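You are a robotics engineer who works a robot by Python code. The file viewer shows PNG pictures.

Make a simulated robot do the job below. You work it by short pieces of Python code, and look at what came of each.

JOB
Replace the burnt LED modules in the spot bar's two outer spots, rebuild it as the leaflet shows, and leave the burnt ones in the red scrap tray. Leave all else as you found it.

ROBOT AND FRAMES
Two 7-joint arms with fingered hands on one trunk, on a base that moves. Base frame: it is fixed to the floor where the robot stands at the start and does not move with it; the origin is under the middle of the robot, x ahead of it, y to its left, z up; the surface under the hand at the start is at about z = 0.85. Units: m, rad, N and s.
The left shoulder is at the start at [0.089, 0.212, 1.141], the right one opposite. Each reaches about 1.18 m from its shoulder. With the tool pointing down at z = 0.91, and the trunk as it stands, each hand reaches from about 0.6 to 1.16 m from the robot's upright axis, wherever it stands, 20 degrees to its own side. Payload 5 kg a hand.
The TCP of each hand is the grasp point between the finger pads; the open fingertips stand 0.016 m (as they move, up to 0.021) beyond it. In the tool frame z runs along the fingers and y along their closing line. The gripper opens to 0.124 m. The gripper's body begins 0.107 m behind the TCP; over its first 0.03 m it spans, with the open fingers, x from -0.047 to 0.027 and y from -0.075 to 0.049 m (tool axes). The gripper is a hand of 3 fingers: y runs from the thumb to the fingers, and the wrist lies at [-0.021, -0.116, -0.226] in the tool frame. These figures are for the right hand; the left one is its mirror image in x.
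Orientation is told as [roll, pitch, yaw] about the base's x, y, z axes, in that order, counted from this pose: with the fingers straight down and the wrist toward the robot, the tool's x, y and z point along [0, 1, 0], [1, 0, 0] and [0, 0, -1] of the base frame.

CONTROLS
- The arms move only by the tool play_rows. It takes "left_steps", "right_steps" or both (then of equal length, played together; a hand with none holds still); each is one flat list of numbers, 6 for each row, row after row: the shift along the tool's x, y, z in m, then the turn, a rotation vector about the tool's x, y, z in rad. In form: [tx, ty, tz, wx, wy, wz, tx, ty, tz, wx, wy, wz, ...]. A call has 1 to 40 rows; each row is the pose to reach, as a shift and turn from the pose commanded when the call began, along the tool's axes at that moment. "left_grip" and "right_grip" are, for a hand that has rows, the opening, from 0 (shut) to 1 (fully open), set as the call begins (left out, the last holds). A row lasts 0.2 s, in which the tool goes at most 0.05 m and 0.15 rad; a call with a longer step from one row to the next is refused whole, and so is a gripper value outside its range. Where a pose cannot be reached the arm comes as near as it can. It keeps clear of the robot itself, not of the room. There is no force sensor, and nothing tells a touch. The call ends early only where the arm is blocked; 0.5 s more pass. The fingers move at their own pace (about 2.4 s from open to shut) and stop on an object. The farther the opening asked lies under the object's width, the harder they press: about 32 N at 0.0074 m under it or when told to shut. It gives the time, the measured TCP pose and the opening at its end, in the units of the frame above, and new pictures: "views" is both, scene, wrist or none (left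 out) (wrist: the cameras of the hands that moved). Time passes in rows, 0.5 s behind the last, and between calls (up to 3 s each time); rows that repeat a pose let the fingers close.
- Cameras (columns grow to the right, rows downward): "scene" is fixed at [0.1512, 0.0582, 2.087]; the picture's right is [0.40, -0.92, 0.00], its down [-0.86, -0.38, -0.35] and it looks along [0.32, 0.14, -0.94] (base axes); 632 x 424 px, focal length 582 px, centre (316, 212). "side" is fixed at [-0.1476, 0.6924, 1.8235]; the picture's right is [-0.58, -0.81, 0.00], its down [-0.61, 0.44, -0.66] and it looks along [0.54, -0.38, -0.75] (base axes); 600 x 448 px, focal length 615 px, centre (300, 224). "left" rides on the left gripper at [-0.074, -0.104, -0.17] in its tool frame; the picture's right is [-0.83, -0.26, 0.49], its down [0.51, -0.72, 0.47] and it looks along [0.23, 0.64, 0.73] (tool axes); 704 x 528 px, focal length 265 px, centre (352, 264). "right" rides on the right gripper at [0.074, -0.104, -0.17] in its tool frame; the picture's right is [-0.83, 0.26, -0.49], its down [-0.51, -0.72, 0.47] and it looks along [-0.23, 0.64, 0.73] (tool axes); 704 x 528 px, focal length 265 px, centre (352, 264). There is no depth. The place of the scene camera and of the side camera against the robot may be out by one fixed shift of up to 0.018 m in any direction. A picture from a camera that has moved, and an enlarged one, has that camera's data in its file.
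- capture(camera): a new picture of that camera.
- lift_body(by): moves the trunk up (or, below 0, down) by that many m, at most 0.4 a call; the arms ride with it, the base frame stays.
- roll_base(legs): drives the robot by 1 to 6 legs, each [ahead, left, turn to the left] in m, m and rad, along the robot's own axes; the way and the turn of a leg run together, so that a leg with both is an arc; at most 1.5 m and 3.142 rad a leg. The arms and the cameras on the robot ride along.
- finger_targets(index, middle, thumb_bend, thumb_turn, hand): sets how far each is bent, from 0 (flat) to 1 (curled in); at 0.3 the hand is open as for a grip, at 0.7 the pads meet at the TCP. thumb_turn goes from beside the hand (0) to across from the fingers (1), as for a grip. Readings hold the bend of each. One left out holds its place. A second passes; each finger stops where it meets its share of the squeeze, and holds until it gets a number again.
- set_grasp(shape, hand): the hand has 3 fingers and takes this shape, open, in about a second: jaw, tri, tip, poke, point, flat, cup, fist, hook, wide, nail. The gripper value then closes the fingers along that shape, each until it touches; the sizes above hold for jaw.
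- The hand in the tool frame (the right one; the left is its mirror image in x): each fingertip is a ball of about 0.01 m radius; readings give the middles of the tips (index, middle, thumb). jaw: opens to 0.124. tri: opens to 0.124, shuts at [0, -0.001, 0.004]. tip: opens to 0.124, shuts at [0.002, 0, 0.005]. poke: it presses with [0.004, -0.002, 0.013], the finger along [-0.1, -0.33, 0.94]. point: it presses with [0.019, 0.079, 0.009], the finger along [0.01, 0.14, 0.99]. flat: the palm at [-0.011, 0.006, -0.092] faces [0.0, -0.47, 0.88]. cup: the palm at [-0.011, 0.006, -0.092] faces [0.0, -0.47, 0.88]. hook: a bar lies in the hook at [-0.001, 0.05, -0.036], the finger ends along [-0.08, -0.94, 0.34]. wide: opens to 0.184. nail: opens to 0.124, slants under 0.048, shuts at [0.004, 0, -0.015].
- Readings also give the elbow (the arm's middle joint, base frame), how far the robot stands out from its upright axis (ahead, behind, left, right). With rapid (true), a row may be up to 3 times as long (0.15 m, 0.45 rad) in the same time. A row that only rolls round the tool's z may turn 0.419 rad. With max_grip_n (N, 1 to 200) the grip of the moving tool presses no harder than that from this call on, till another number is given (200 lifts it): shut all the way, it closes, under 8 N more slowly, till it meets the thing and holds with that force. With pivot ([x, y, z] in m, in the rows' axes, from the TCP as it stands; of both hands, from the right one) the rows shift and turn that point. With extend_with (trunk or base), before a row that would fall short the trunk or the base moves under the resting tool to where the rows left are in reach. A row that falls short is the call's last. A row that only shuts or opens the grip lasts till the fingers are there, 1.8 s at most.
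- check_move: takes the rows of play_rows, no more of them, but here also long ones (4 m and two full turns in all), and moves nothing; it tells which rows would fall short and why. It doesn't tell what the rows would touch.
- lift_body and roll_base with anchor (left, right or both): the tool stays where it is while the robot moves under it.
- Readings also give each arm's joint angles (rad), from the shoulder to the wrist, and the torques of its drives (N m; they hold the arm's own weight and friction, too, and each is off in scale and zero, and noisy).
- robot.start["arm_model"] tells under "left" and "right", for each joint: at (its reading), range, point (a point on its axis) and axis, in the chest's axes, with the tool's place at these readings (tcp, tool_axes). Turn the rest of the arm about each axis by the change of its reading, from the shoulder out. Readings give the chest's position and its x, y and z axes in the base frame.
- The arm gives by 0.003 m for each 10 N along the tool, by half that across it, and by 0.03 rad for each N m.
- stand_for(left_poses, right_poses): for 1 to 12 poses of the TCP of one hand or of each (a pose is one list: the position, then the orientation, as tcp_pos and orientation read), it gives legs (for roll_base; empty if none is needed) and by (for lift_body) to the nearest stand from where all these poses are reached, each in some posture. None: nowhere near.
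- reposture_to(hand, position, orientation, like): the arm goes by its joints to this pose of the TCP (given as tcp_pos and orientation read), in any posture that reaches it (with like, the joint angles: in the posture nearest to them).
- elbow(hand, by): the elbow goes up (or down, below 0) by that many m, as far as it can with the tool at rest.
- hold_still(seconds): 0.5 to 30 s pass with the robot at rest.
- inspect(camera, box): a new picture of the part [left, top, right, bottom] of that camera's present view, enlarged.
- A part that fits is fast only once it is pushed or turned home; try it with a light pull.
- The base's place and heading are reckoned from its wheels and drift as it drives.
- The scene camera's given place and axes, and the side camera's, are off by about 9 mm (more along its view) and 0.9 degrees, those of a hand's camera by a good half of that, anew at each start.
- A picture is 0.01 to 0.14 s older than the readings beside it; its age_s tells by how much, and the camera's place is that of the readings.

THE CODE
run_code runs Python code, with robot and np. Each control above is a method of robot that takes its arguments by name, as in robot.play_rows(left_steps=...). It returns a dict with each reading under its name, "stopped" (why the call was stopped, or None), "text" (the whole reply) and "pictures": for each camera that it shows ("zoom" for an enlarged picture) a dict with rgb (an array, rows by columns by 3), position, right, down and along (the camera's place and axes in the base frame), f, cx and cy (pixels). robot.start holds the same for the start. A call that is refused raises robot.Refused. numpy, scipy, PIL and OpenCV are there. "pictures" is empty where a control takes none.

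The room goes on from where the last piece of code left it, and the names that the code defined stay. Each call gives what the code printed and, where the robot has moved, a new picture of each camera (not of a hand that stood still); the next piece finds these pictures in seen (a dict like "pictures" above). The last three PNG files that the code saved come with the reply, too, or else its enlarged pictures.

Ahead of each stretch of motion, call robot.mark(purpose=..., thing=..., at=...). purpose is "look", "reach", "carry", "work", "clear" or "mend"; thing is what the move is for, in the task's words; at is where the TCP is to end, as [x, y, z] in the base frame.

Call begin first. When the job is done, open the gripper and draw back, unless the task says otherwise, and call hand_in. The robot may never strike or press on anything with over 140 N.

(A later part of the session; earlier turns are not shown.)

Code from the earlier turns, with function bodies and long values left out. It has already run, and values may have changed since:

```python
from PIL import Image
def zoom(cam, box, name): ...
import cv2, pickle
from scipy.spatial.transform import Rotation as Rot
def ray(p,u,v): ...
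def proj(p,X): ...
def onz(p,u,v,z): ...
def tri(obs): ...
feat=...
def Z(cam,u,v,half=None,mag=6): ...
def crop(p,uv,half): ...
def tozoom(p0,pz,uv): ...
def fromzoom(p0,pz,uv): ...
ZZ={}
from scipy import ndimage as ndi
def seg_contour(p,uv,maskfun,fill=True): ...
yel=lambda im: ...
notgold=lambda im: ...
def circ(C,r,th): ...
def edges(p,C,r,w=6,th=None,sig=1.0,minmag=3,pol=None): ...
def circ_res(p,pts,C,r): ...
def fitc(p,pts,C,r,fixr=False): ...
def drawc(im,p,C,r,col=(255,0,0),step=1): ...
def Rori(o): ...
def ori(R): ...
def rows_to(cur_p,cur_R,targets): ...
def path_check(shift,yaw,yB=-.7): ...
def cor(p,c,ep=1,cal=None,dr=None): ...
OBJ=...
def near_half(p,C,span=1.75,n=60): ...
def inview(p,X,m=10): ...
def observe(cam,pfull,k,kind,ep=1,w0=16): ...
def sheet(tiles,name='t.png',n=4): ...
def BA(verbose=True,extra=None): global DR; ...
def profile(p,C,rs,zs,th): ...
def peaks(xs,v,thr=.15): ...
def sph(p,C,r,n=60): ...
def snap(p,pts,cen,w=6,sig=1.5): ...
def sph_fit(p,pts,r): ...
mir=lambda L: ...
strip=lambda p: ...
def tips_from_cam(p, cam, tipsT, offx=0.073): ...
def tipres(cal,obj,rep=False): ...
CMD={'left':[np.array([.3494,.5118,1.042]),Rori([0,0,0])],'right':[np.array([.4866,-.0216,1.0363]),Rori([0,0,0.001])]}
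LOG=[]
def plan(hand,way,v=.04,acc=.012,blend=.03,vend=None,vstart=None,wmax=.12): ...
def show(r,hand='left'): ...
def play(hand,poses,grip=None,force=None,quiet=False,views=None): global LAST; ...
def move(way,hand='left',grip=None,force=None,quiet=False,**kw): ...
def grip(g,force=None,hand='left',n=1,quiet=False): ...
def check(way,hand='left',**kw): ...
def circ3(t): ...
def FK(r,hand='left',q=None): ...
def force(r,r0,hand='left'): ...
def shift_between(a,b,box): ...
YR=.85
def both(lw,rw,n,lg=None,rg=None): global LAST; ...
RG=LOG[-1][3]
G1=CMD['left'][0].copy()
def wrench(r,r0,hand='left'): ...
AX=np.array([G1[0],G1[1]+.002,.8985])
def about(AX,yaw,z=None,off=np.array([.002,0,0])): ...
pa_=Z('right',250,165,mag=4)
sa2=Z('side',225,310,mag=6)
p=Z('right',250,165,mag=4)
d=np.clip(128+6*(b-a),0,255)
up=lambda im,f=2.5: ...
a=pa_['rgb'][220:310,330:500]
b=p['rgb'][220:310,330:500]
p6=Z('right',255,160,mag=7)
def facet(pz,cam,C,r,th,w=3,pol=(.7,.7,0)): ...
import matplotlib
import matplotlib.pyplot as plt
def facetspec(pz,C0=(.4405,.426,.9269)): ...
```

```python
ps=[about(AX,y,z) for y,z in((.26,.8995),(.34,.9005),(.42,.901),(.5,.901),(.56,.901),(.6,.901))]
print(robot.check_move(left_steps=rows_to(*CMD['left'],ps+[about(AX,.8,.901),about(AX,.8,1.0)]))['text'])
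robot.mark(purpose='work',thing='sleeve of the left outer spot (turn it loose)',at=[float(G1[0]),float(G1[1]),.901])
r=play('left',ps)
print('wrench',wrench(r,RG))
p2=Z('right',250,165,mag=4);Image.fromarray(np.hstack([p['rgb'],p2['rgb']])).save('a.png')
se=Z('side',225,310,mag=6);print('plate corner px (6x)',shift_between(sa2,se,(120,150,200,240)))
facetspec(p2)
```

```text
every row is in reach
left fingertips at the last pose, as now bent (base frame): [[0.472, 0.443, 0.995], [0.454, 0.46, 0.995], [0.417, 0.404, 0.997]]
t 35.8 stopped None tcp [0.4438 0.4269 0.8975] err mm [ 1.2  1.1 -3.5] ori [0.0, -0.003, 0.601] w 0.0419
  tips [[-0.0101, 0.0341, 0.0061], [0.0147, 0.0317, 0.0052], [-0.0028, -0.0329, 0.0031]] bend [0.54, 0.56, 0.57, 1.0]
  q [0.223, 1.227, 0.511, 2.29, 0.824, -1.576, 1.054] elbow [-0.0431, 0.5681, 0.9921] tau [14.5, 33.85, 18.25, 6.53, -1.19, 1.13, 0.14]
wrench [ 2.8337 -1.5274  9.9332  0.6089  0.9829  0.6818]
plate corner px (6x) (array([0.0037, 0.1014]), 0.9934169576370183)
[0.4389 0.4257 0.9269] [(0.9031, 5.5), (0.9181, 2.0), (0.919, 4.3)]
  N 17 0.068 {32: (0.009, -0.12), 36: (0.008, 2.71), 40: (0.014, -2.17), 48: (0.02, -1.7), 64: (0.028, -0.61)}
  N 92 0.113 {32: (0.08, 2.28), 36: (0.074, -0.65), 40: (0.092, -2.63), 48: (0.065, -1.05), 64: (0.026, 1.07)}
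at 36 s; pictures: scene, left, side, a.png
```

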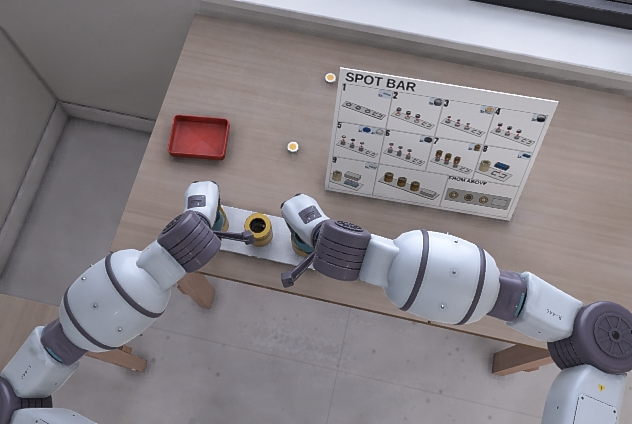

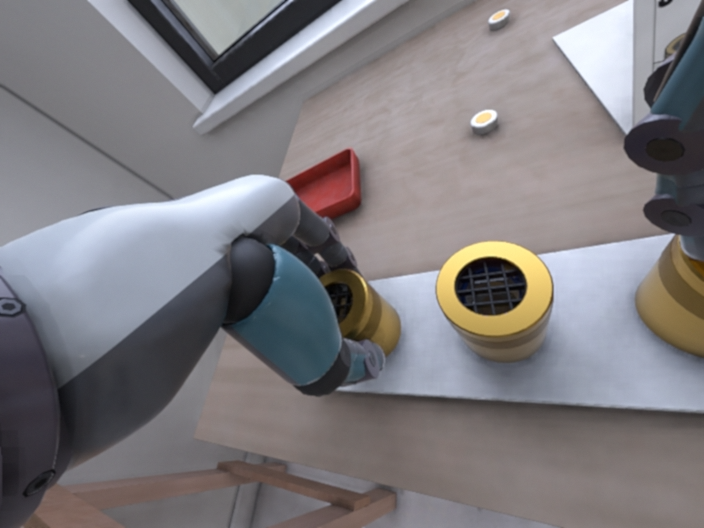

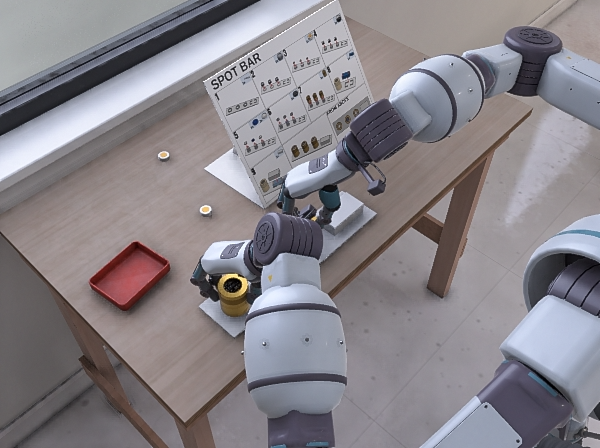

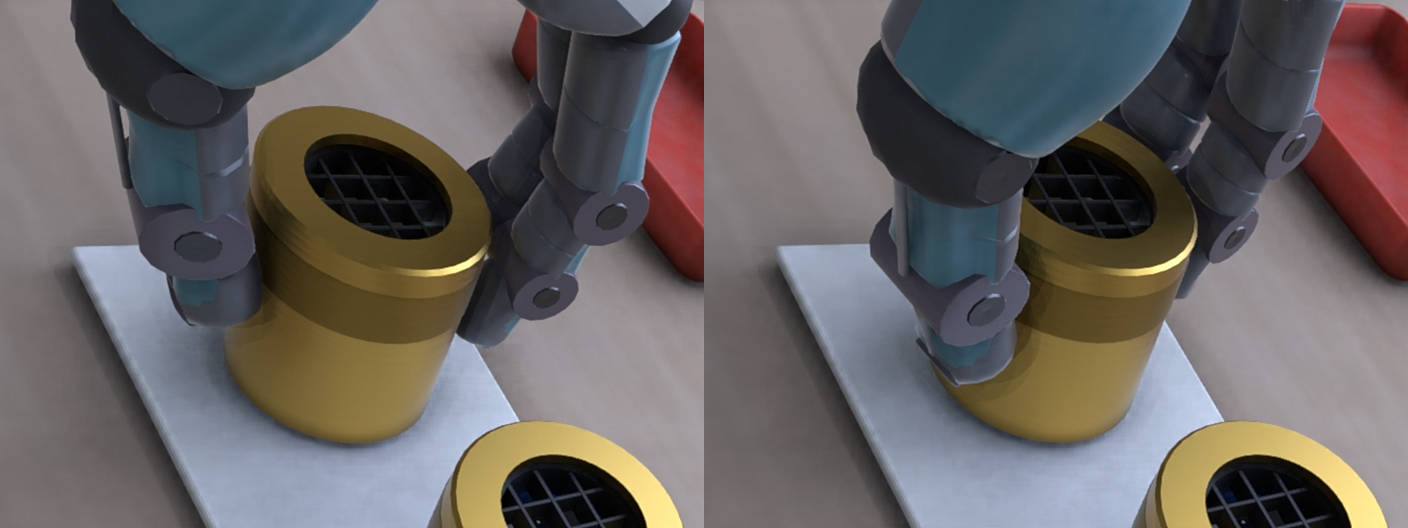

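```python
pc=cor(pa_,'right');C0=np.array([.438,.4246,.9269])
a0=np.arctan2(pc['position'][1]-C0[1],pc['position'][0]-C0[0])
def unwrap(pz,ref=pc):
    th=a0+np.linspace(-1.35,1.35,600);zs=np.linspace(.926,.862,300)
    X=np.stack([C0[0]+.028*np.cos(th)[None]+0*zs[:,None],C0[1]+.028*np.sin(th)[None]+0*zs[:,None],zs[:,None]+0*th[None]],-1)
    q=proj(ref,X)-.5;g=pz['rgb'].astype(np.float32)[...,:2].mean(-1)
    u=ndi.map_coordinates(g,[q[...,1],q[...,0]],order=1)
    return np.log(u+1)
U=[unwrap(x) for x in(pa_,p,p2)]
hp=lambda u:cv2.GaussianBlur(u,(0,0),sigmaX=4,sigmaY=1)-cv2.GaussianBlur(u,(0,0),sigmaX=4,sigmaY=6)
Image.fromarray(np.clip(128+4000*np.vstack([hp(u) for u in U]),0,255).astype(np.uint8)).resize((1000,1200)).save('a.png')
for nm,x in(('0.2',p),('0.6',p2)):
    print(nm,'plate',shift_between(pa_,x,(60,230,130,300))[0],'s2',shift_between(pa_,x,(470,410,680,520))[0],'sleeve top',shift_between(pa_,x,(400,225,470,300))[0],'sleeve foot',shift_between(pa_,x,(330,400,430,460))[0])
for x in(pa_,p,p2):
    x=dict(x);x.update({k:pa_[k] for k in('position','right','down','along')})
    th2=a0+np.linspace(-.05,1.0,300)
    out=[]
    for zb in(.9032,.919):
        f2=facet(x,'right',[C0[0],C0[1],zb],.028,th2,w=4);F=(f2*np.exp(-1j*40*th2)).mean();out.append((round(abs(F)*2e3,3),round(np.angle(F),2)))
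    print(out)
```

```text
0.2 plate [0.9012 1.0068] s2 [ 0.0923 -0.3135] sleeve top [0.3161 0.1857] sleeve foot [-0.5739  0.3983]
0.6 plate [0.7331 0.2819] s2 [ 0.645  -0.2029] sleeve top [ 0.4931 -0.4377] sleeve foot [-2.1153  0.6698]
[(np.float64(0.029), np.float64(-1.46)), (np.float64(0.036), np.float64(-1.45))]
[(np.float64(0.024), np.float64(0.71)), (np.float64(0.03), np.float64(0.32))]
[(np.float64(0.035), np.float64(-2.21)), (np.float64(0.038), np.float64(-2.24))]
at 36 s; pictures: a.png
```

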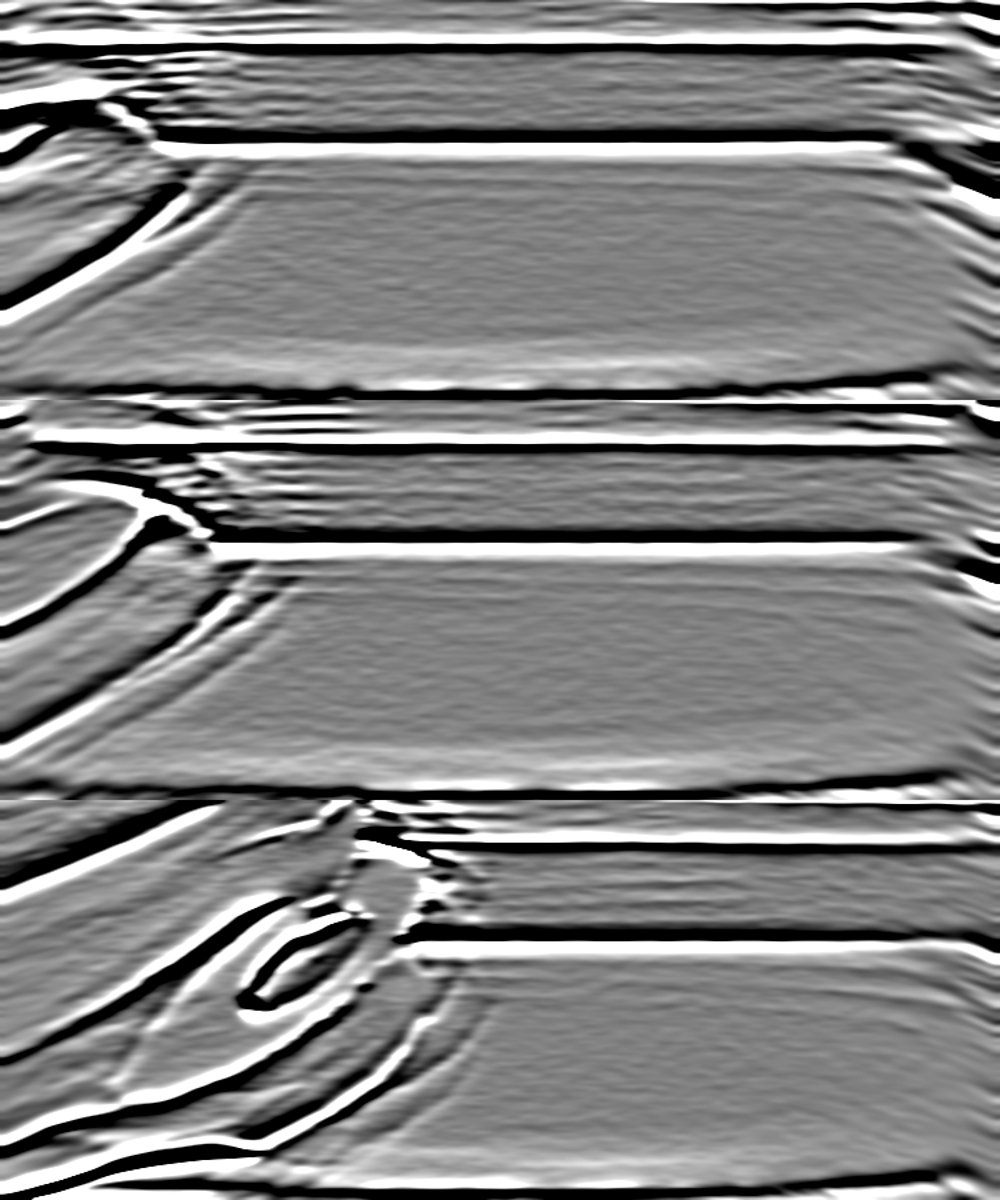

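```python
RT=LOG[-1][3]
robot.mark(purpose='work',thing='sleeve of the left outer spot (pull off)',at=[float(G1[0]),float(G1[1]),.99])
ps=[about(AX,y,z) for y,z in((.63,.904),(.68,.907),(.73,.910),(.78,.913),(.8,.915))]
r=play('left',ps)
print('wrench',wrench(r,RG))
p3=Z('right',250,165,mag=4);Image.fromarray(np.hstack([p2['rgb'],p3['rgb']])).save('a.png')
se=Z('side',225,310,mag=6);Image.fromarray(se['rgb']).save('b.png')
lag=CMD['left'][0][2]-r['left_tcp_pos'][2]
if lag>.007:
    r=play('left',[about(AX,.8,z) for z in(.909,.905)])
    print('wrench',wrench(r,RG))
```

```text
t 37.1 stopped None tcp [0.4425 0.4258 0.903 ] err mm [ -0.4  -0.3 -12. ] ori [-0.003, -0.002, 0.801] w 0.0406
  tips [[-0.0101, 0.0341, 0.0061], [0.0169, 0.032, 0.005], [-0.0026, -0.0335, 0.0037]] bend [0.54, 0.56, 0.57, 1.0]
  q [0.284, 1.307, 0.417, 2.297, 0.808, -1.676, 1.304] elbow [-0.0242, 0.5782, 1.0258] tau [26.47, 40.64, 29.42, 5.24, -4.89, 1.58, 0.48]
wrench [ 4.8041  4.6227 32.4797  0.3066  1.0486  0.7061]
t 37.8 stopped None tcp [0.4436 0.4277 0.9013] err mm [ 0.7  1.6 -3.7] ori [-0.005, -0.005, 0.8] w 0.041
  tips [[-0.0097, 0.0326, 0.0046], [0.0175, 0.0312, 0.0037], [-0.0026, -0.0335, 0.0037]] bend [0.55, 0.56, 0.57, 1.0]
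  q [0.283, 1.306, 0.414, 2.297, 0.799, -1.669, 1.304] elbow [-0.0218, 0.5757, 1.0224] tau [17.72, 35.08, 21.52, 2.83, -3.43, 0.89, 0.23]
wrench [ 5.386   6.7171 13.7409  0.2308  0.7651  0.524 ]
at 38 s; pictures: scene, left, side, a.png, b.png
```

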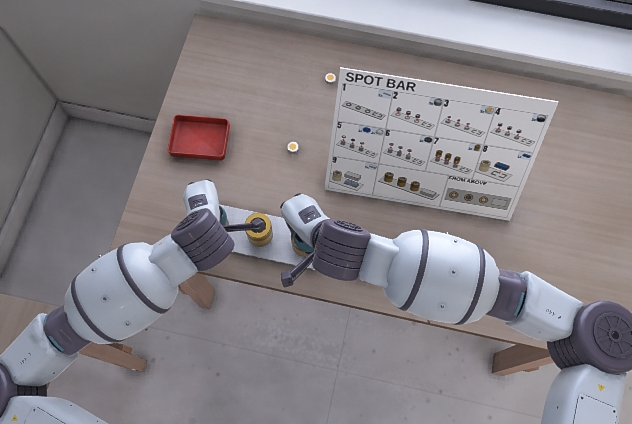

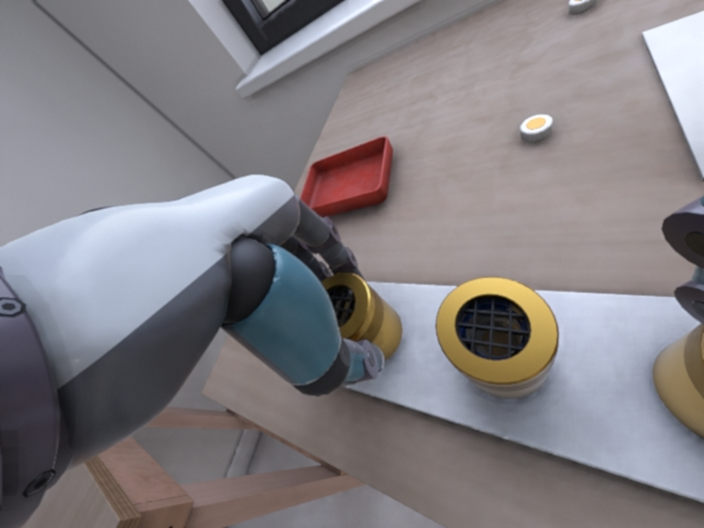

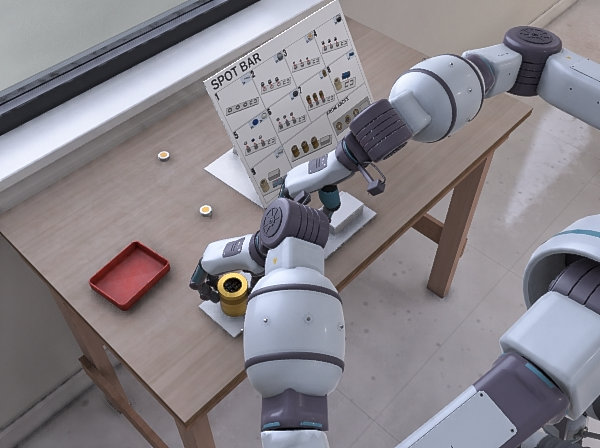

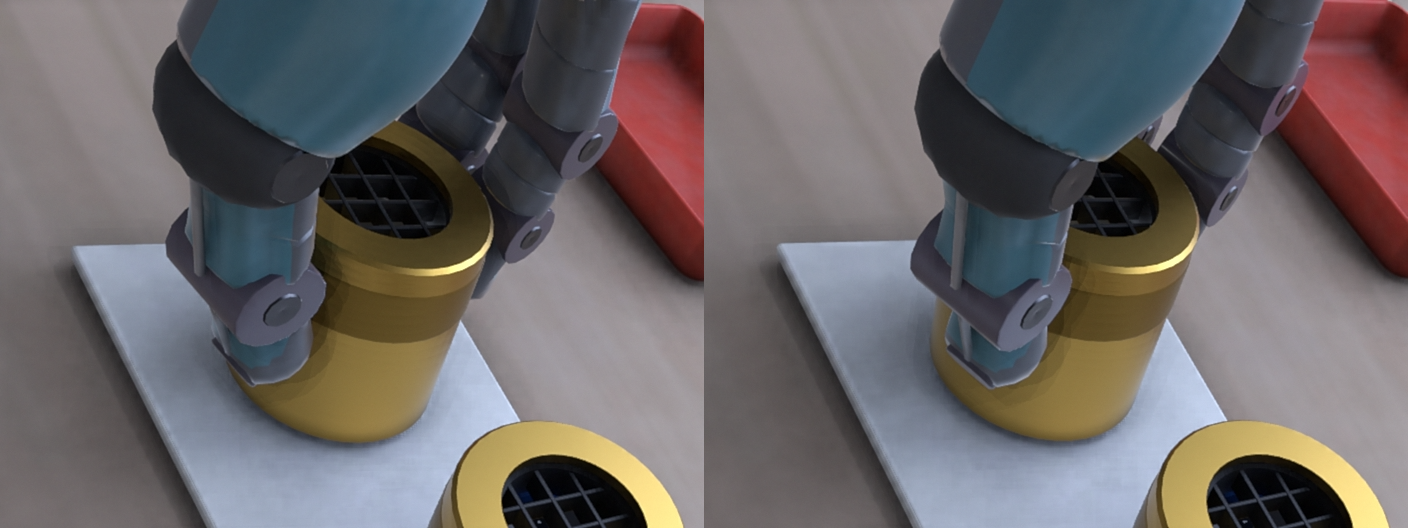

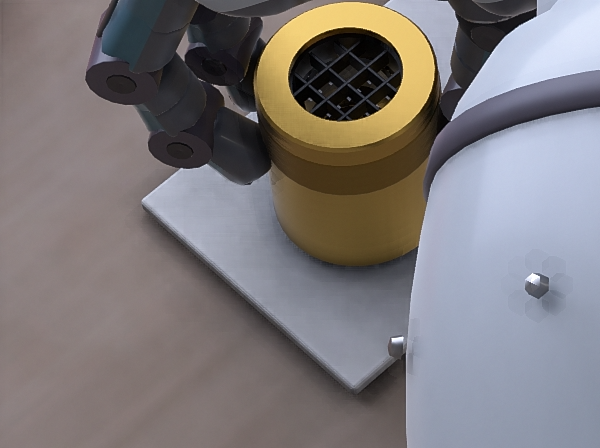

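```python
z0=ZZ['s1','side'];z1=Z('side',*feat['s1']['side'])
Image.fromarray(np.hstack([z0['rgb'],z1['rgb']])).save('a.png')
for z in(z0,z1):
    pc=cor(z,'side');C=np.array([.4415,.4274,.9269])
    for w in(10,5,3):
        pts=edges(pc,C,.01725,w,pol=(.7,.7,0));C,_,e=fitc(pc,pts,C,.01725,True)
    print('rim centre px',proj(pc,C),C,e)
print('grid',shift_between(z0,z1,(275,205,325,255)))
print('plate corner',shift_between(z0,z1,(75,325,135,385)))
p4=Z('right',250,165,mag=4)
for nm,x in(('0.2',p),('0.6',p2),('0.8 pull',p3),('0.8',p4)):
    print(nm,'plate',shift_between(pa_,x,(60,230,130,300))[0],'grid',shift_between(pa_,x,(385,180,430,228))[0],'sleeve top',shift_between(pa_,x,(400,245,465,300))[0],'band',shift_between(pa_,x,(380,315,450,360))[0])
```

```text
rim centre px [298.5481 220.8647] [0.4425 0.4274 0.9269] 0.002674794184295365
rim centre px [300.6732 223.9099] [0.4412 0.4274 0.9269] 0.003547353844984901
grid (array([2.0409, 3.2603]), 0.9639069805035574)
plate corner (array([2.0387, 4.0266]), 0.9950894818567659)
0.2 plate [0.9012 1.0068] grid [0.3225 0.627 ] sleeve top [0.3909 0.1183] band [-0.4065  0.2534]
0.6 plate [0.7331 0.2819] grid [0.7509 0.1711] sleeve top [ 0.8419 -0.5761] band [-0.6526 -0.4306]
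0.8 pull plate [ 2.1967 -2.4704] grid [ 2.7804 -1.5712] sleeve top [ 2.73  -2.461] band [ 1.1833 -2.178 ]
0.8 plate [ 2.9969 -2.2526] grid [ 3.4958 -1.2946] sleeve top [ 3.4661 -2.5164] band [ 1.3721 -2.2108]
at 38 s; pictures: a.png
```

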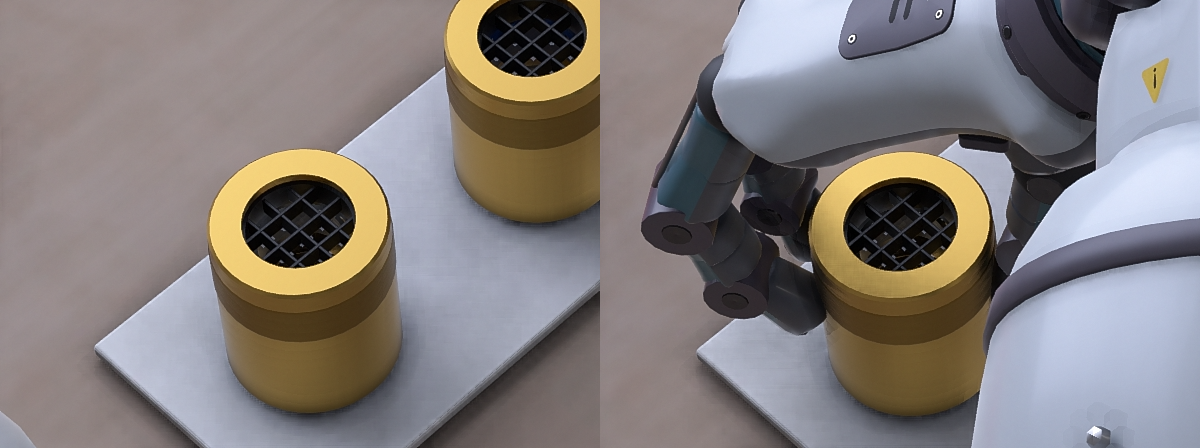

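```python
AX=np.array([.4418,.4275,.893])
back=[about(AX,.8,.9005)]*3+[about(AX,y,.9005-.0075*(i+1)/10) for i,y in enumerate(np.linspace(.8,-.5,11)[1:])]
fw=[about(AX,y,.9) for y in np.linspace(-.5,.8,11)[1:]]
print(robot.check_move(left_steps=rows_to(*CMD['left'],back+fw))['text'])
robot.mark(purpose='work',thing='sleeve of the left outer spot (regrip to turn further)',at=[float(AX[0]),float(AX[1]),.893])
r=play('left',[about(AX,.8,.901)]*3,grip=.62)
print(r['left_gripper_width'])
```

```text
every row is in reach
left fingertips at the last pose, as now bent (base frame): [[0.473, 0.443, 0.895], [0.452, 0.46, 0.896], [0.421, 0.401, 0.896]]
t 38.9 stopped None tcp [0.4434 0.4273 0.9009] err mm [ 0.2  1.2 -0.1] ori [-0.004, -0.007, 0.802] w 0.0607
  tips [[-0.0102, 0.0417, 0.0043], [0.016, 0.0404, 0.005], [-0.0006, -0.0422, 0.0041]] bend [0.49, 0.5, 0.51, 1.0]
  q [0.284, 1.306, 0.41, 2.295, 0.799, -1.669, 1.306] elbow [-0.0251, 0.5787, 1.0238] tau [11.32, 30.2, 14.56, 3.83, -1.02, 0.43, 0.01]
0.0607
at 39 s; pictures: scene, left, side
```

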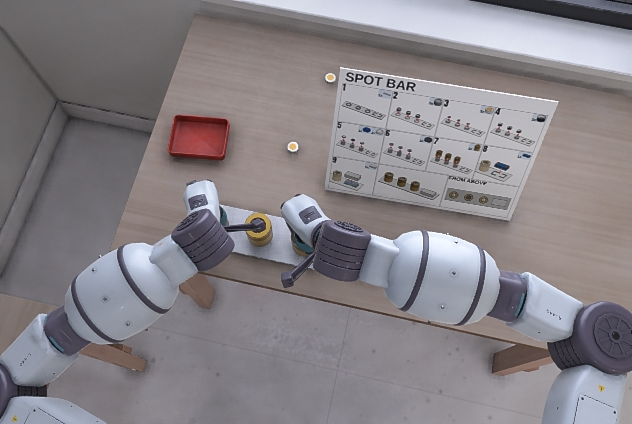

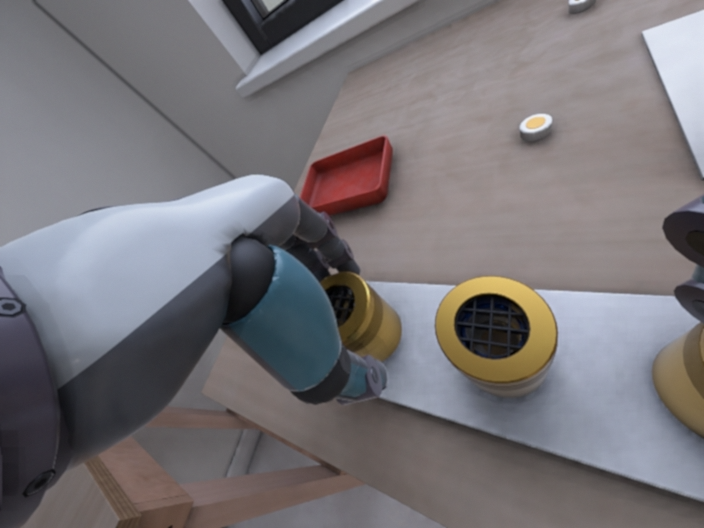

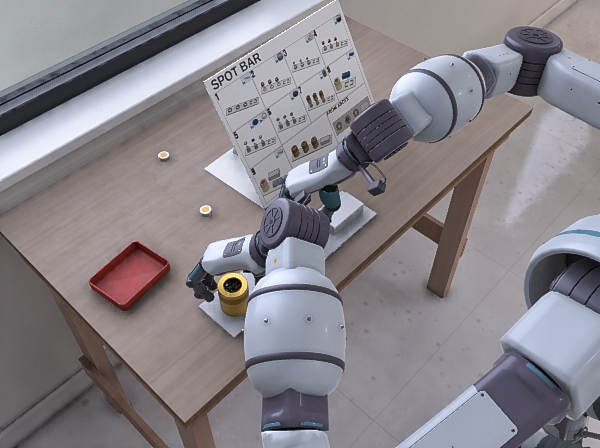

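```python
RU=LOG[-1][3]
for i in(-3,-2): print(wrench(LOG[i][3],RU))
p5=Z('right',250,165,mag=4)
def phase(x,dx):
    x=dict(x);x.update({k:pa_[k] for k in('position','right','down','along')});x['cx']+=dx[0];x['cy']+=dx[1]
    th2=a0+np.linspace(.15,1.05,300);out=[]
    for zb in(.9032,.919):
        f2=facet(x,'right',[C0[0],C0[1],zb],.028,th2,w=4);F=(f2*np.exp(-1j*40*th2)).mean();out.append((round(float(abs(F)*2e3),3),round(float(np.angle(F)),2)))
    return out
for nm,x in(('0',pa_),('0.2',p),('0.6',p2),('0.8 pull',p3),('0.8',p4),('free',p5)):
    d=shift_between(pa_,x,(400,245,465,300))[0];print(nm,d,phase(x,d))
z2=Z('side',*feat['s1']['side'])
pc=cor(z2,'side');C=np.array([.4415,.4274,.9269])
for w in(10,5,3):
    pts=edges(pc,C,.01725,w,pol=(.7,.7,0));C,_,e=fitc(pc,pts,C,.01725,True)
print('rim centre px',proj(pc,C)-[298.5481,220.8647],C,'grid',shift_between(z0,z2,(275,205,325,255))[0],'corner',shift_between(z0,z2,(75,325,135,385))[0])
Image.fromarray(p5['rgb']).save('a.png')
```

```text
[ 2.2402  1.7175 31.7747  0.0912  0.4988  0.3069]
[ 2.7799  3.8568 13.05    0.0064  0.2129  0.1147]
0 [-0.0652  0.0208] [(0.049, -1.46), (0.035, -1.43)]
0.2 [0.3909 0.1183] [(0.023, 0.89), (0.027, 0.52)]
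0.6 [ 0.8419 -0.5761] [(0.032, -1.89), (0.034, -1.94)]
0.8 pull [ 2.73  -2.461] [(0.039, 2.82), (0.026, 2.55)]
0.8 [ 3.4661 -2.5164] [(0.037, 2.87), (0.029, 2.4)]
free [ 4.0865 -2.0823] [(0.02, 2.61), (0.034, 2.8)]
rim centre px [2.175  3.0862] [0.4411 0.4274 0.9269] grid [2.0551 3.2667] corner [1.9514 4.1152]
at 39 s; pictures: a.png
```

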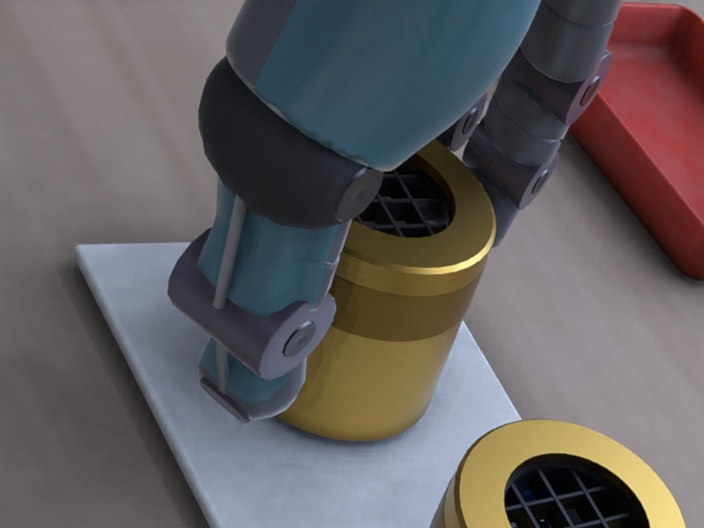

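```python
AX=np.array([.4412,.4272,.893])
s=lambda n:(1-np.cos(np.linspace(0,np.pi,n+1)[1:]))/2*.5+np.linspace(0,1,n+1)[1:]*.5
r=play('left',[about(AX,.8-1.3*t,.901-.008*t) for t in s(12)])
RW=LOG[-1][3]
r=grip(0,force=200)
robot.mark(purpose='work',thing='sleeve of the left outer spot (turn it loose)',at=[float(AX[0]),float(AX[1]),.9])
r=play('left',[about(AX,-.5+1.3*t,.893+.007*min(1,t*5)) for t in s(14)])
print('wrench',wrench(r,RU))
p6=Z('right',250,165,mag=4);Image.fromarray(p6['rgb']).save('a.png')
d=shift_between(pa_,p6,(400,245,465,300))[0];print(d,phase(p6,d))
```

```text
t 42.0 stopped None tcp [0.4402 0.4268 0.8931] err mm [-0.   1.4  0.1] ori [0.005, -0.003, -0.496] w 0.0786
  tips [[-0.0079, 0.0482, 0.0056], [0.0163, 0.0483, 0.0045], [0.0, -0.0497, 0.0045]] bend [0.45, 0.45, 0.45, 1.0]
  q [0.171, 1.157, 0.661, 2.056, 1.487, -1.299, -0.269] elbow [-0.0649, 0.56, 0.9719] tau [9.83, 32.09, 15.0, 5.82, 0.42, 1.09, 0.03]
t 43.9 stopped None tcp [0.4396 0.4257 0.894 ] err mm [-0.6  0.3  1. ] ori [0.006, -0.003, -0.497] w 0.0476
  tips [[-0.0085, 0.0331, 0.0047], [0.0159, 0.0345, 0.0041], [-0.0001, -0.0333, 0.0026]] bend [0.55, 0.54, 0.55, 1.0]
  q [0.171, 1.157, 0.66, 2.058, 1.485, -1.299, -0.265] elbow [-0.0649, 0.56, 0.9719] tau [9.96, 31.92, 16.38, 5.76, 0.36, 1.29, 0.05]
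t 47.2 stopped None tcp [0.4438 0.4245 0.8941] err mm [ 1.2 -1.3 -5.9] ori [0.001, -0.003, 0.803] w 0.0428
  tips [[-0.0091, 0.0331, 0.0055], [0.0144, 0.0342, 0.0055], [-0.0022, -0.0325, 0.0039]] bend [0.55, 0.55, 0.57, 1.0]
  q [0.253, 1.323, 0.412, 2.295, 0.799, -1.648, 1.328] elbow [-0.0229, 0.5806, 1.0317] tau [15.49, 33.6, 19.04, 3.73, -2.04, -1.11, -0.16]
wrench [-5.8798  3.3544 12.0406 -0.0764  0.4478  0.188 ]
[-0.6329 -3.0176] [(0.027, 0.49), (0.029, -0.16)]
at 47 s; pictures: scene, left, side, a.png
```

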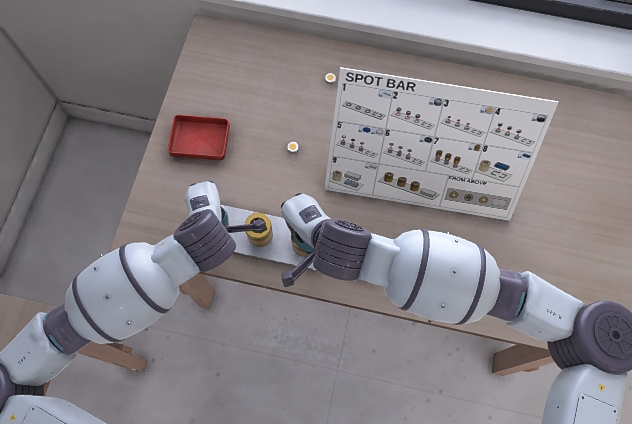

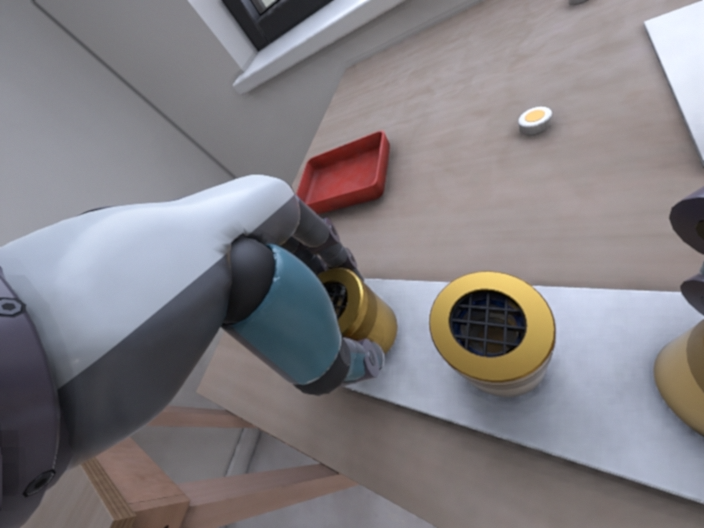

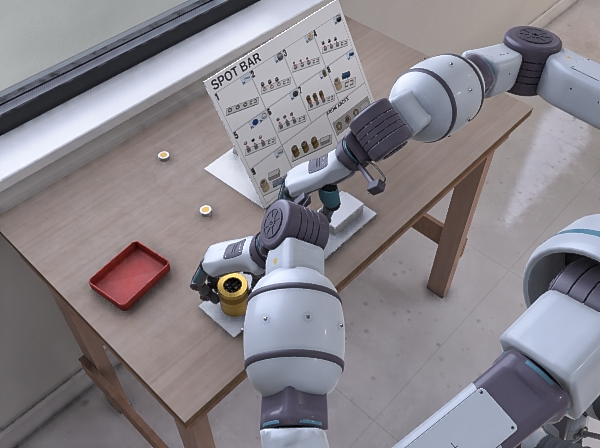

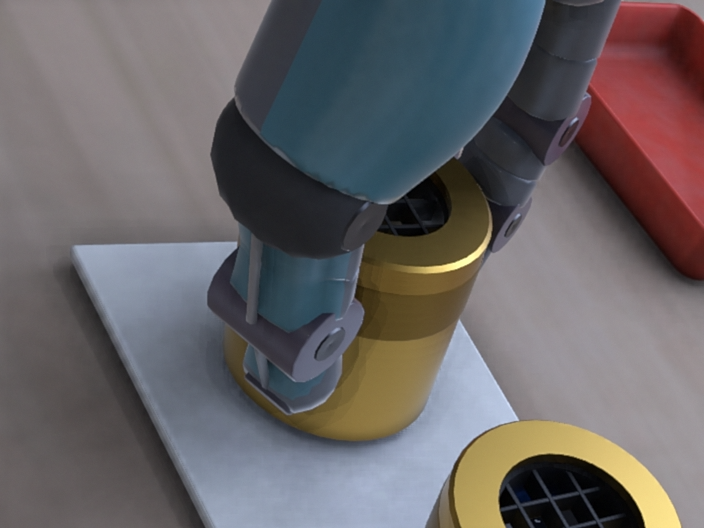

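```python
z3=Z('side',*feat['s1']['side'])
pc=cor(z3,'side');C=np.array([.4415,.4274,.9269])
for w in(10,5,3):
    pts=edges(pc,C,.01725,w,pol=(.7,.7,0));C,_,e=fitc(pc,pts,C,.01725,True)
print('rim centre px',proj(pc,C)-[298.5481,220.8647],C,'grid',shift_between(z0,z3,(275,205,325,255))[0],'corner',shift_between(z0,z3,(75,325,135,385))[0])
print(proj(pc,C+[0,0,.001])-proj(pc,C))
Image.fromarray(np.hstack([z0['rgb'],z3['rgb']])).save('a.png')
p=Z('right',245,190,mag=9);Image.fromarray(p['rgb']).save('b.png')
```

```text
rim centre px [2.0354 2.4152] [0.4414 0.4273 0.9269] grid [2.0485 3.3195] corner [1.8225 4.2247]
[-0.2663 -1.913 ]
at 47 s; pictures: a.png, b.png
```

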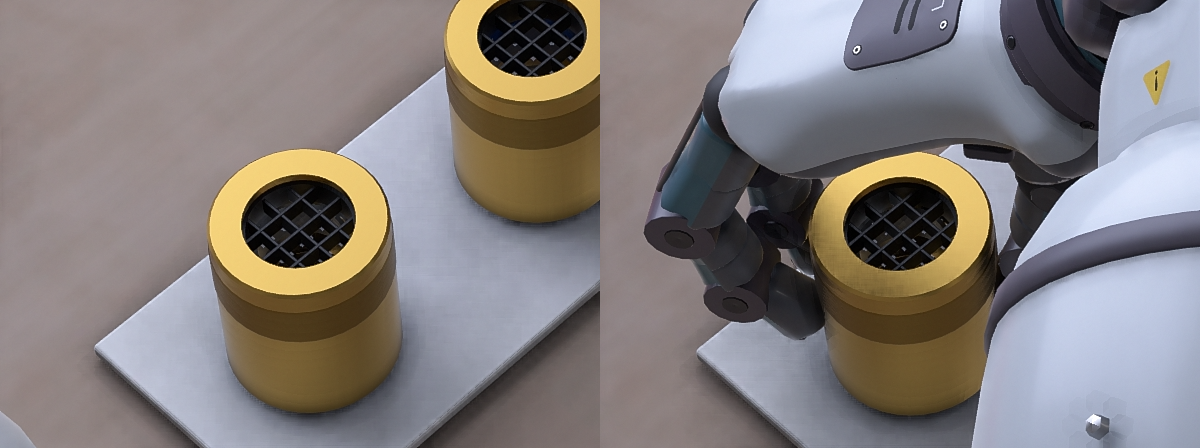

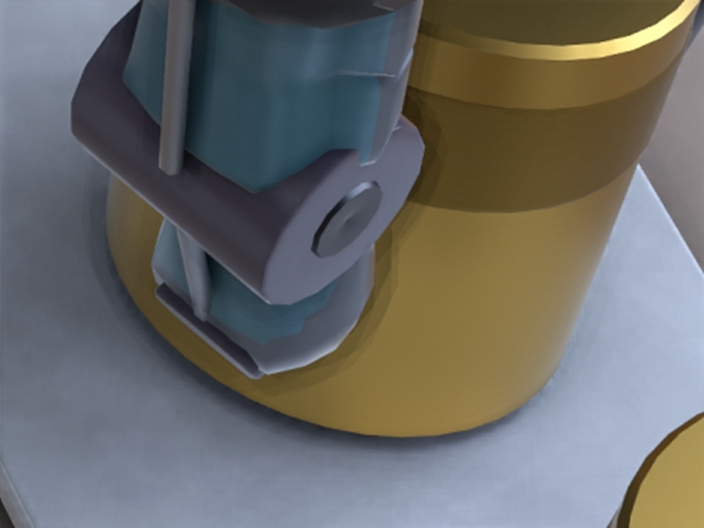

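```python
AX=np.array([.4412,.4272,.908])
def chk(ps,hand='left'): return robot.check_move(**{hand+'_steps':rows_to(*CMD[hand],ps)})['text']
ys=np.arange(.8,3.01,.2)[1:]
print(np.round(ys,1));print(chk([about(AX,y) for y in ys]))
ys=np.arange(.8,-2.61,-.2)[1:]
print(np.round(ys,1));print(chk([about(AX,y) for y in ys]))
print(LAST['text'])
A3=np.array([.48,.232,.908])
ys=np.arange(0,-2.61,-.2)
print(np.round(ys,1));print(chk([about(AX,.4,1.05),about(AX,0,1.05),about(A3,0,1.05)]+[about(A3,y) for y in ys]))
```

```text
[1.  1.2 1.4 1.6 1.8 2.  2.2 2.4 2.6 2.8 3. ]
left hand would fall short: row 11 (row 11: joint 2, 7 at its end (1 is at the shoulder); short by 0.002 m and 0.052 rad; another posture of the arm reaches the last pose; with extend_with the robot looks for a place from which the rows are in reach)
left fingertips at the last pose, as now bent (base frame): [[0.409, 0.443, 0.903], [0.405, 0.419, 0.903], [0.474, 0.427, 0.904]]
[ 0.6  0.4  0.2  0.  -0.2 -0.4 -0.6 -0.8 -1.  -1.2 -1.4 -1.6 -1.8 -2.  -2.2 -2.4 -2.6]
left hand would fall short: row 16, 17 (row 16: joint 2, 7 at its end (1 is at the shoulder); short by 0.002 m and 0.942 rad; another posture of the arm reaches the last pose; with extend_with the robot looks for a place from which the rows are in reach)
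left fingertips at the last pose, as now bent (base frame): [[0.407, 0.42, 0.903], [0.418, 0.398, 0.903], [0.467, 0.448, 0.904]]
time_s: 47.2
left_tcp_pos: [0.4438, 0.4245, 0.8941]
left_orientation: [0.001, -0.003, 0.803]
left_gripper_width: 0.0428
left_shape: jaw
left_bend: [0.55, 0.55, 0.57, 1.0]
left_fingertips: [[-0.0091, 0.0331, 0.0055], [0.0144, 0.0342, 0.0055], [-0.0022, -0.0325, 0.0039]]
left_joint angles: [0.253, 1.323, 0.412, 2.295, 0.799, -1.648, 1.328]
left_joint torques: [15.49, 33.6, 19.04, 3.73, -2.04, -1.11, -0.16]
left_elbow: [-0.0229, 0.5806, 1.0317]
right_tcp_pos: [0.4746, 0.2334, 0.939]
right_orientation: [0.006, -0.005, 0.845]
right_gripper_width: 0.0196
right_shape: jaw
right_bend: [0.65, 0.67, 0.63, 1.0]
right_fingertips: [[0.0091, 0.0182, 0.004], [-0.0154, 0.0164, 0.004], [-0.0016, -0.0202, 0.003]]
right_joint angles: [2.07, 0.063, -1.447, 1.817, -2.133, 1.299, -2.203]
right_joint torques: [21.44, 4.23, -3.45, -2.9, 1.04, 1.3, -0.58]
right_elbow: [0.4573, -0.3057, 1.1048]
left joints allow a turn about the tool's z of: [4.189, -1.571]
trunk travel left (down, up): [-0.333, 0.231]
robot x, y, heading: [-0.1113, -0.102, 0.001]
stands out: [0.667, 0.289, 0.768, 0.291]
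chest position: [-0.0394, -0.1008, 1.1518]
chest axes: [[0.835, 0.0011, -0.5502], [-0.0004, 1.0, 0.0013], [0.5502, -0.0009, 0.835]]
[ 0.  -0.2 -0.4 -0.6 -0.8 -1.  -1.2 -1.4 -1.6 -1.8 -2.  -2.2 -2.4 -2.6]
left hand would fall short: row 4, 5, 16 (row 4: the arm would meet the other arm; short by 0.072 m and 0.0 rad; another posture of the arm reaches the last pose; with extend_with the robot looks for a place from which the rows are in reach)
left fingertips at the last pose, as now bent (base frame): [[0.445, 0.224, 0.903], [0.457, 0.203, 0.903], [0.506, 0.252, 0.904]]
at 47 s; pictures: scene, side
```

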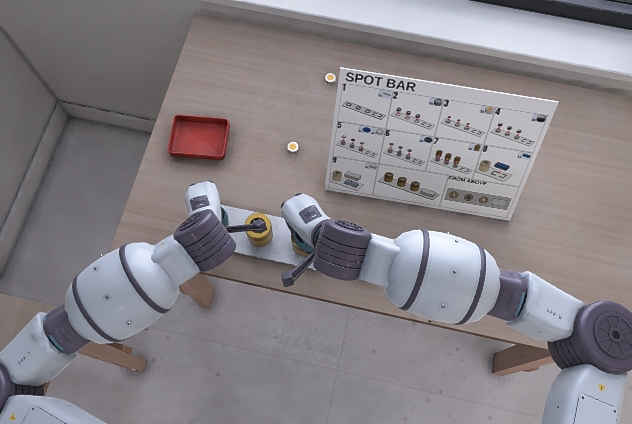

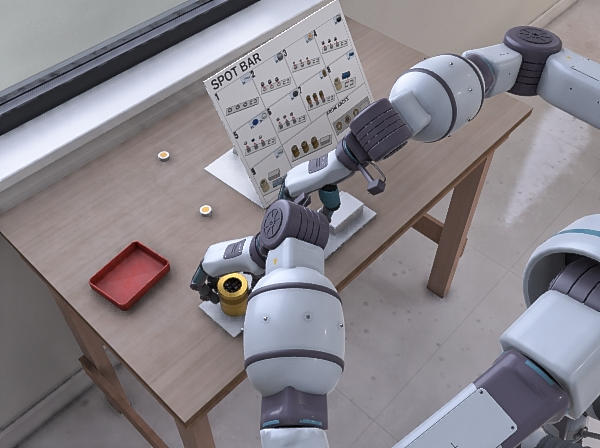

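```python
def spin(AX,dyaw,n,z0=None,z1=None,hand='left'):
    p0,Rb=CMD[hand];out=[]
    for t in s(n):
        Rz=Rot.from_rotvec([0,0,dyaw*t]).as_matrix();c=np.array([AX[0],AX[1],0]);p=c+Rz@(p0-c)
        if z1 is not None: p[2]=(p0[2] if z0 is None else z0)+(z1-(p0[2] if z0 is None else z0))*t
        out.append((p,Rz@Rb))
    return out
AX=np.array([.4418,.4271])
rp,Rr=CMD['right']
rw=plan('right',[([rp[0],rp[1],.975],YR),([.50,-.06,1.0],YR)],v=.04,vstart=(.008,.02))
lp_=CMD['left'][0].copy();Rl=CMD['left'][1]
CMD['left'][0]=np.array([lp_[0],lp_[1],.896]);sp=spin(AX,1.6,15,z1=.8965);CMD['left'][0]=lp_
lw=[(np.array([lp_[0],lp_[1],z]),Rl) for z in(.897,.896,.896,.896,.896,.896,.896,.896)]+sp
print(len(rw),len(lw))
rw=rw+[rw[-1]]*(len(lw)-len(rw))
print(robot.check_move(left_steps=rows_to(*CMD['left'],lw),right_steps=rows_to(*CMD['right'],rw))['text'])
print(max(np.linalg.norm(Rot.from_matrix(a[1].T@b[1]).as_rotvec()) for a,b in zip(lw,lw[1:])))
robot.mark(purpose='work',thing='sleeve of the left outer spot (unscrew); right hand draws back',at=[float(AX[0]),float(AX[1]),.8965])
r=both(lw,rw,0)
def rise(zref,k,uv,c0):
    z=Z('side',*uv);pc=cor(z,'side');C=OBJ[k].copy()
    for w in(10,5,3):
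        pts=edges(pc,C,.01725,w,pol=(.7,.7,0));C,_,e=fitc(pc,pts,C,.01725,True)
    return z,proj(pc,C)-c0
z4,d=rise(z0,'s1',feat['s1']['side'],[298.5481,220.8647]);print(d)
try: print('grid',shift_between(z0,z4,(275,205,325,255)),'corner',shift_between(z0,z4,(75,325,135,385)))
except Exception as e: print(e)
Image.fromarray(np.hstack([z0['rgb'],z4['rgb']])).save('a.png')
```

```text
14 23
every row is in reach
left fingertips at the last pose, as now bent (base frame): [[0.424, 0.457, 0.891], [0.407, 0.44, 0.891], [0.468, 0.407, 0.892]]
right fingertips at the last pose, as now bent (base frame): [[0.504, -0.041, 0.996], [0.521, -0.058, 0.996], [0.487, -0.076, 0.997]]
0.13695610394745616
t 52.2 stopped None tcp [0.4459 0.4299 0.8945] err mm [ 2.8  1.9 -2. ] ori [-0.005, -0.001, 2.398] w 0.0419
  tips [[-0.009, 0.0316, 0.0049], [0.0153, 0.0329, 0.0052], [-0.0003, -0.0327, 0.0028]] bend [0.56, 0.55, 0.57, 1.0]
  q [-0.084, 2.129, 0.33, 1.934, 1.756, -1.695, 2.983] elbow [0.1675, 0.5097, 1.3277] tau [23.36, 21.59, 12.39, -1.51, 1.03, -1.6, -0.25]
t 52.2 stopped None tcp [ 0.4998 -0.0602  1.0001] err mm [-0.2 -0.2  0.1] ori [0.002, 0.0, 0.851] w 0.018
  tips [[0.0088, 0.0194, 0.005], [-0.0151, 0.0193, 0.0052], [-0.0002, -0.0206, 0.0039]] bend [0.64, 0.64, 0.64, 1.0]
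  q [2.08, 0.688, -1.286, 2.178, -1.868, 1.278, -2.484] elbow [0.3696, -0.587, 1.1219] tau [36.59, 5.54, 16.75, -3.12, -0.89, -1.43, 0.12]
[ 7.2452 -1.5652]
grid (array([-0.2167, -1.4261]), 0.11070815873075913) corner (array([2.2556, 4.549 ]), 0.9965911051183729)
at 52 s; pictures: scene, right, left, side, a.png
```

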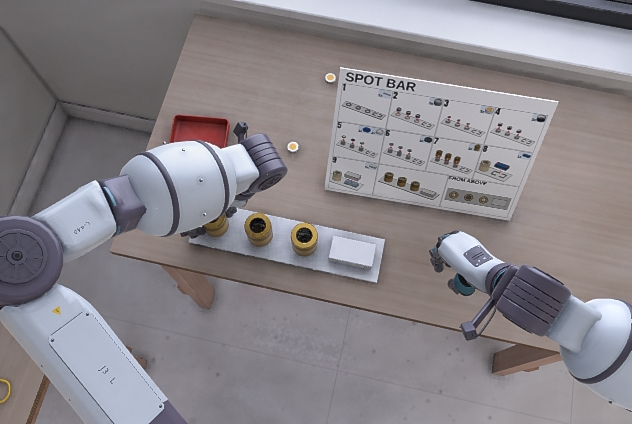

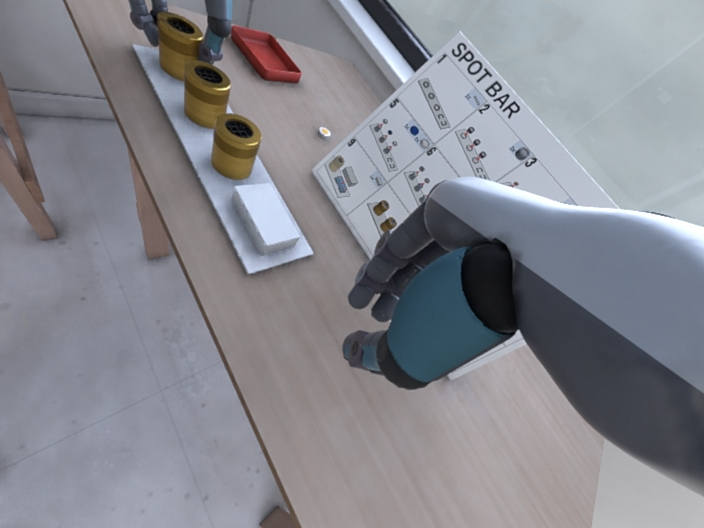

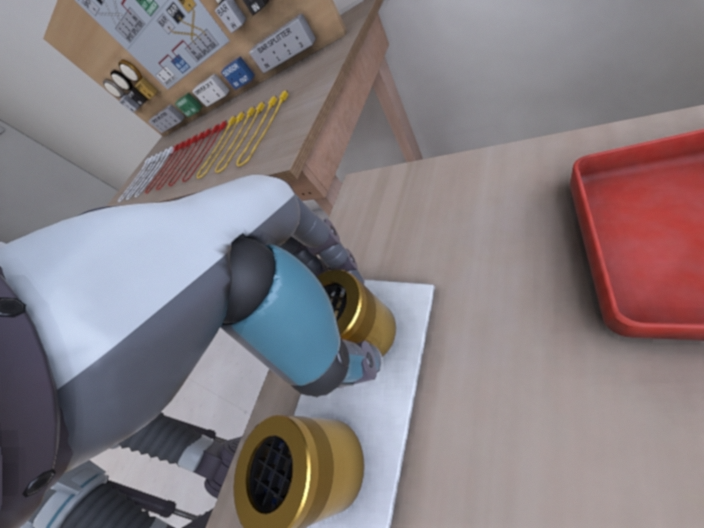

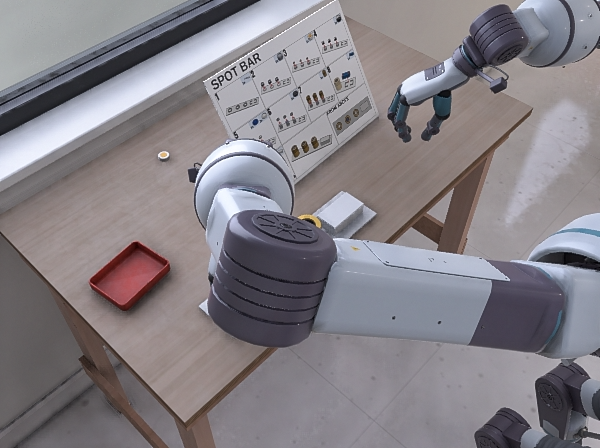

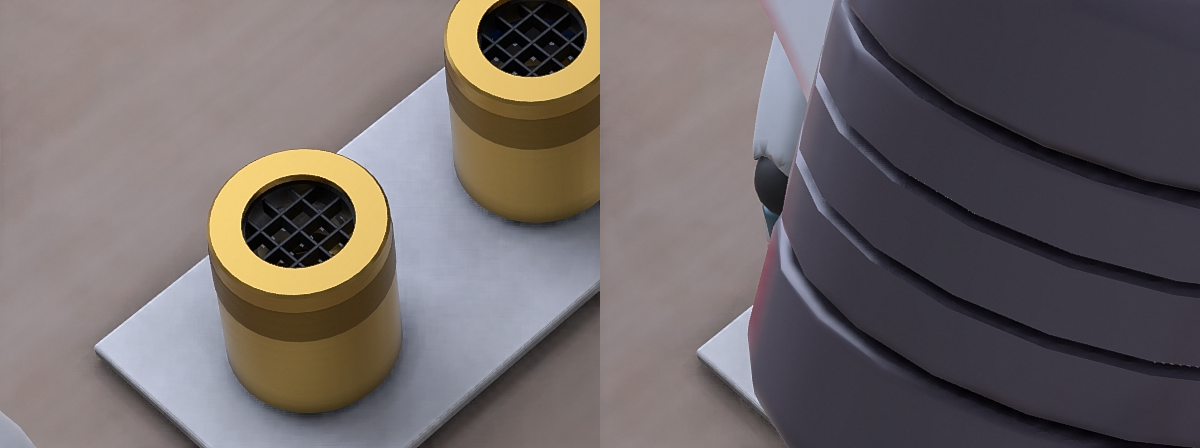

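```python
def rims(cam,ks,w0=20,zs=None):
    pf=robot.capture(camera=cam)['pictures'][cam];return [observe(cam,pf,k,'in',w0=w0) for k in ks]
o=rims('right',['s1','s2','s3'],30);sheet([x['tile'] for x in o],n=3)
def rise_from(o,which=0):
    Cs=[x['C'] for x in o];pred=2*Cs[1]-Cs[2-which];pos=np.array(o[0]['p']['position']);d=Cs[which]-pos
    hd=np.linalg.norm(d[:2]);u=d[:2]/hd;e=(Cs[which]-pred)[:2]
    return (e@u)*(-d[2])/hd*1e3, np.cross(np.r_[u,0],np.r_[e,0])[2]*1e3
print('rise mm, lateral mm',rise_from(o))
p=Z('right',185,60,mag=5);Image.fromarray(p['rgb']).save('a.png')
```

```text
right s1 [0.4398 0.4247 0.9269] 90 0.26
right s2 [0.4589 0.3251 0.9269] 90 0.26
right s3 [0.4784 0.228  0.9269] 90 0.2
rise mm, lateral mm (np.float64(1.1324291441967826), np.float64(-0.08238950407287311))
at 52 s; pictures: t.png, a.png
```

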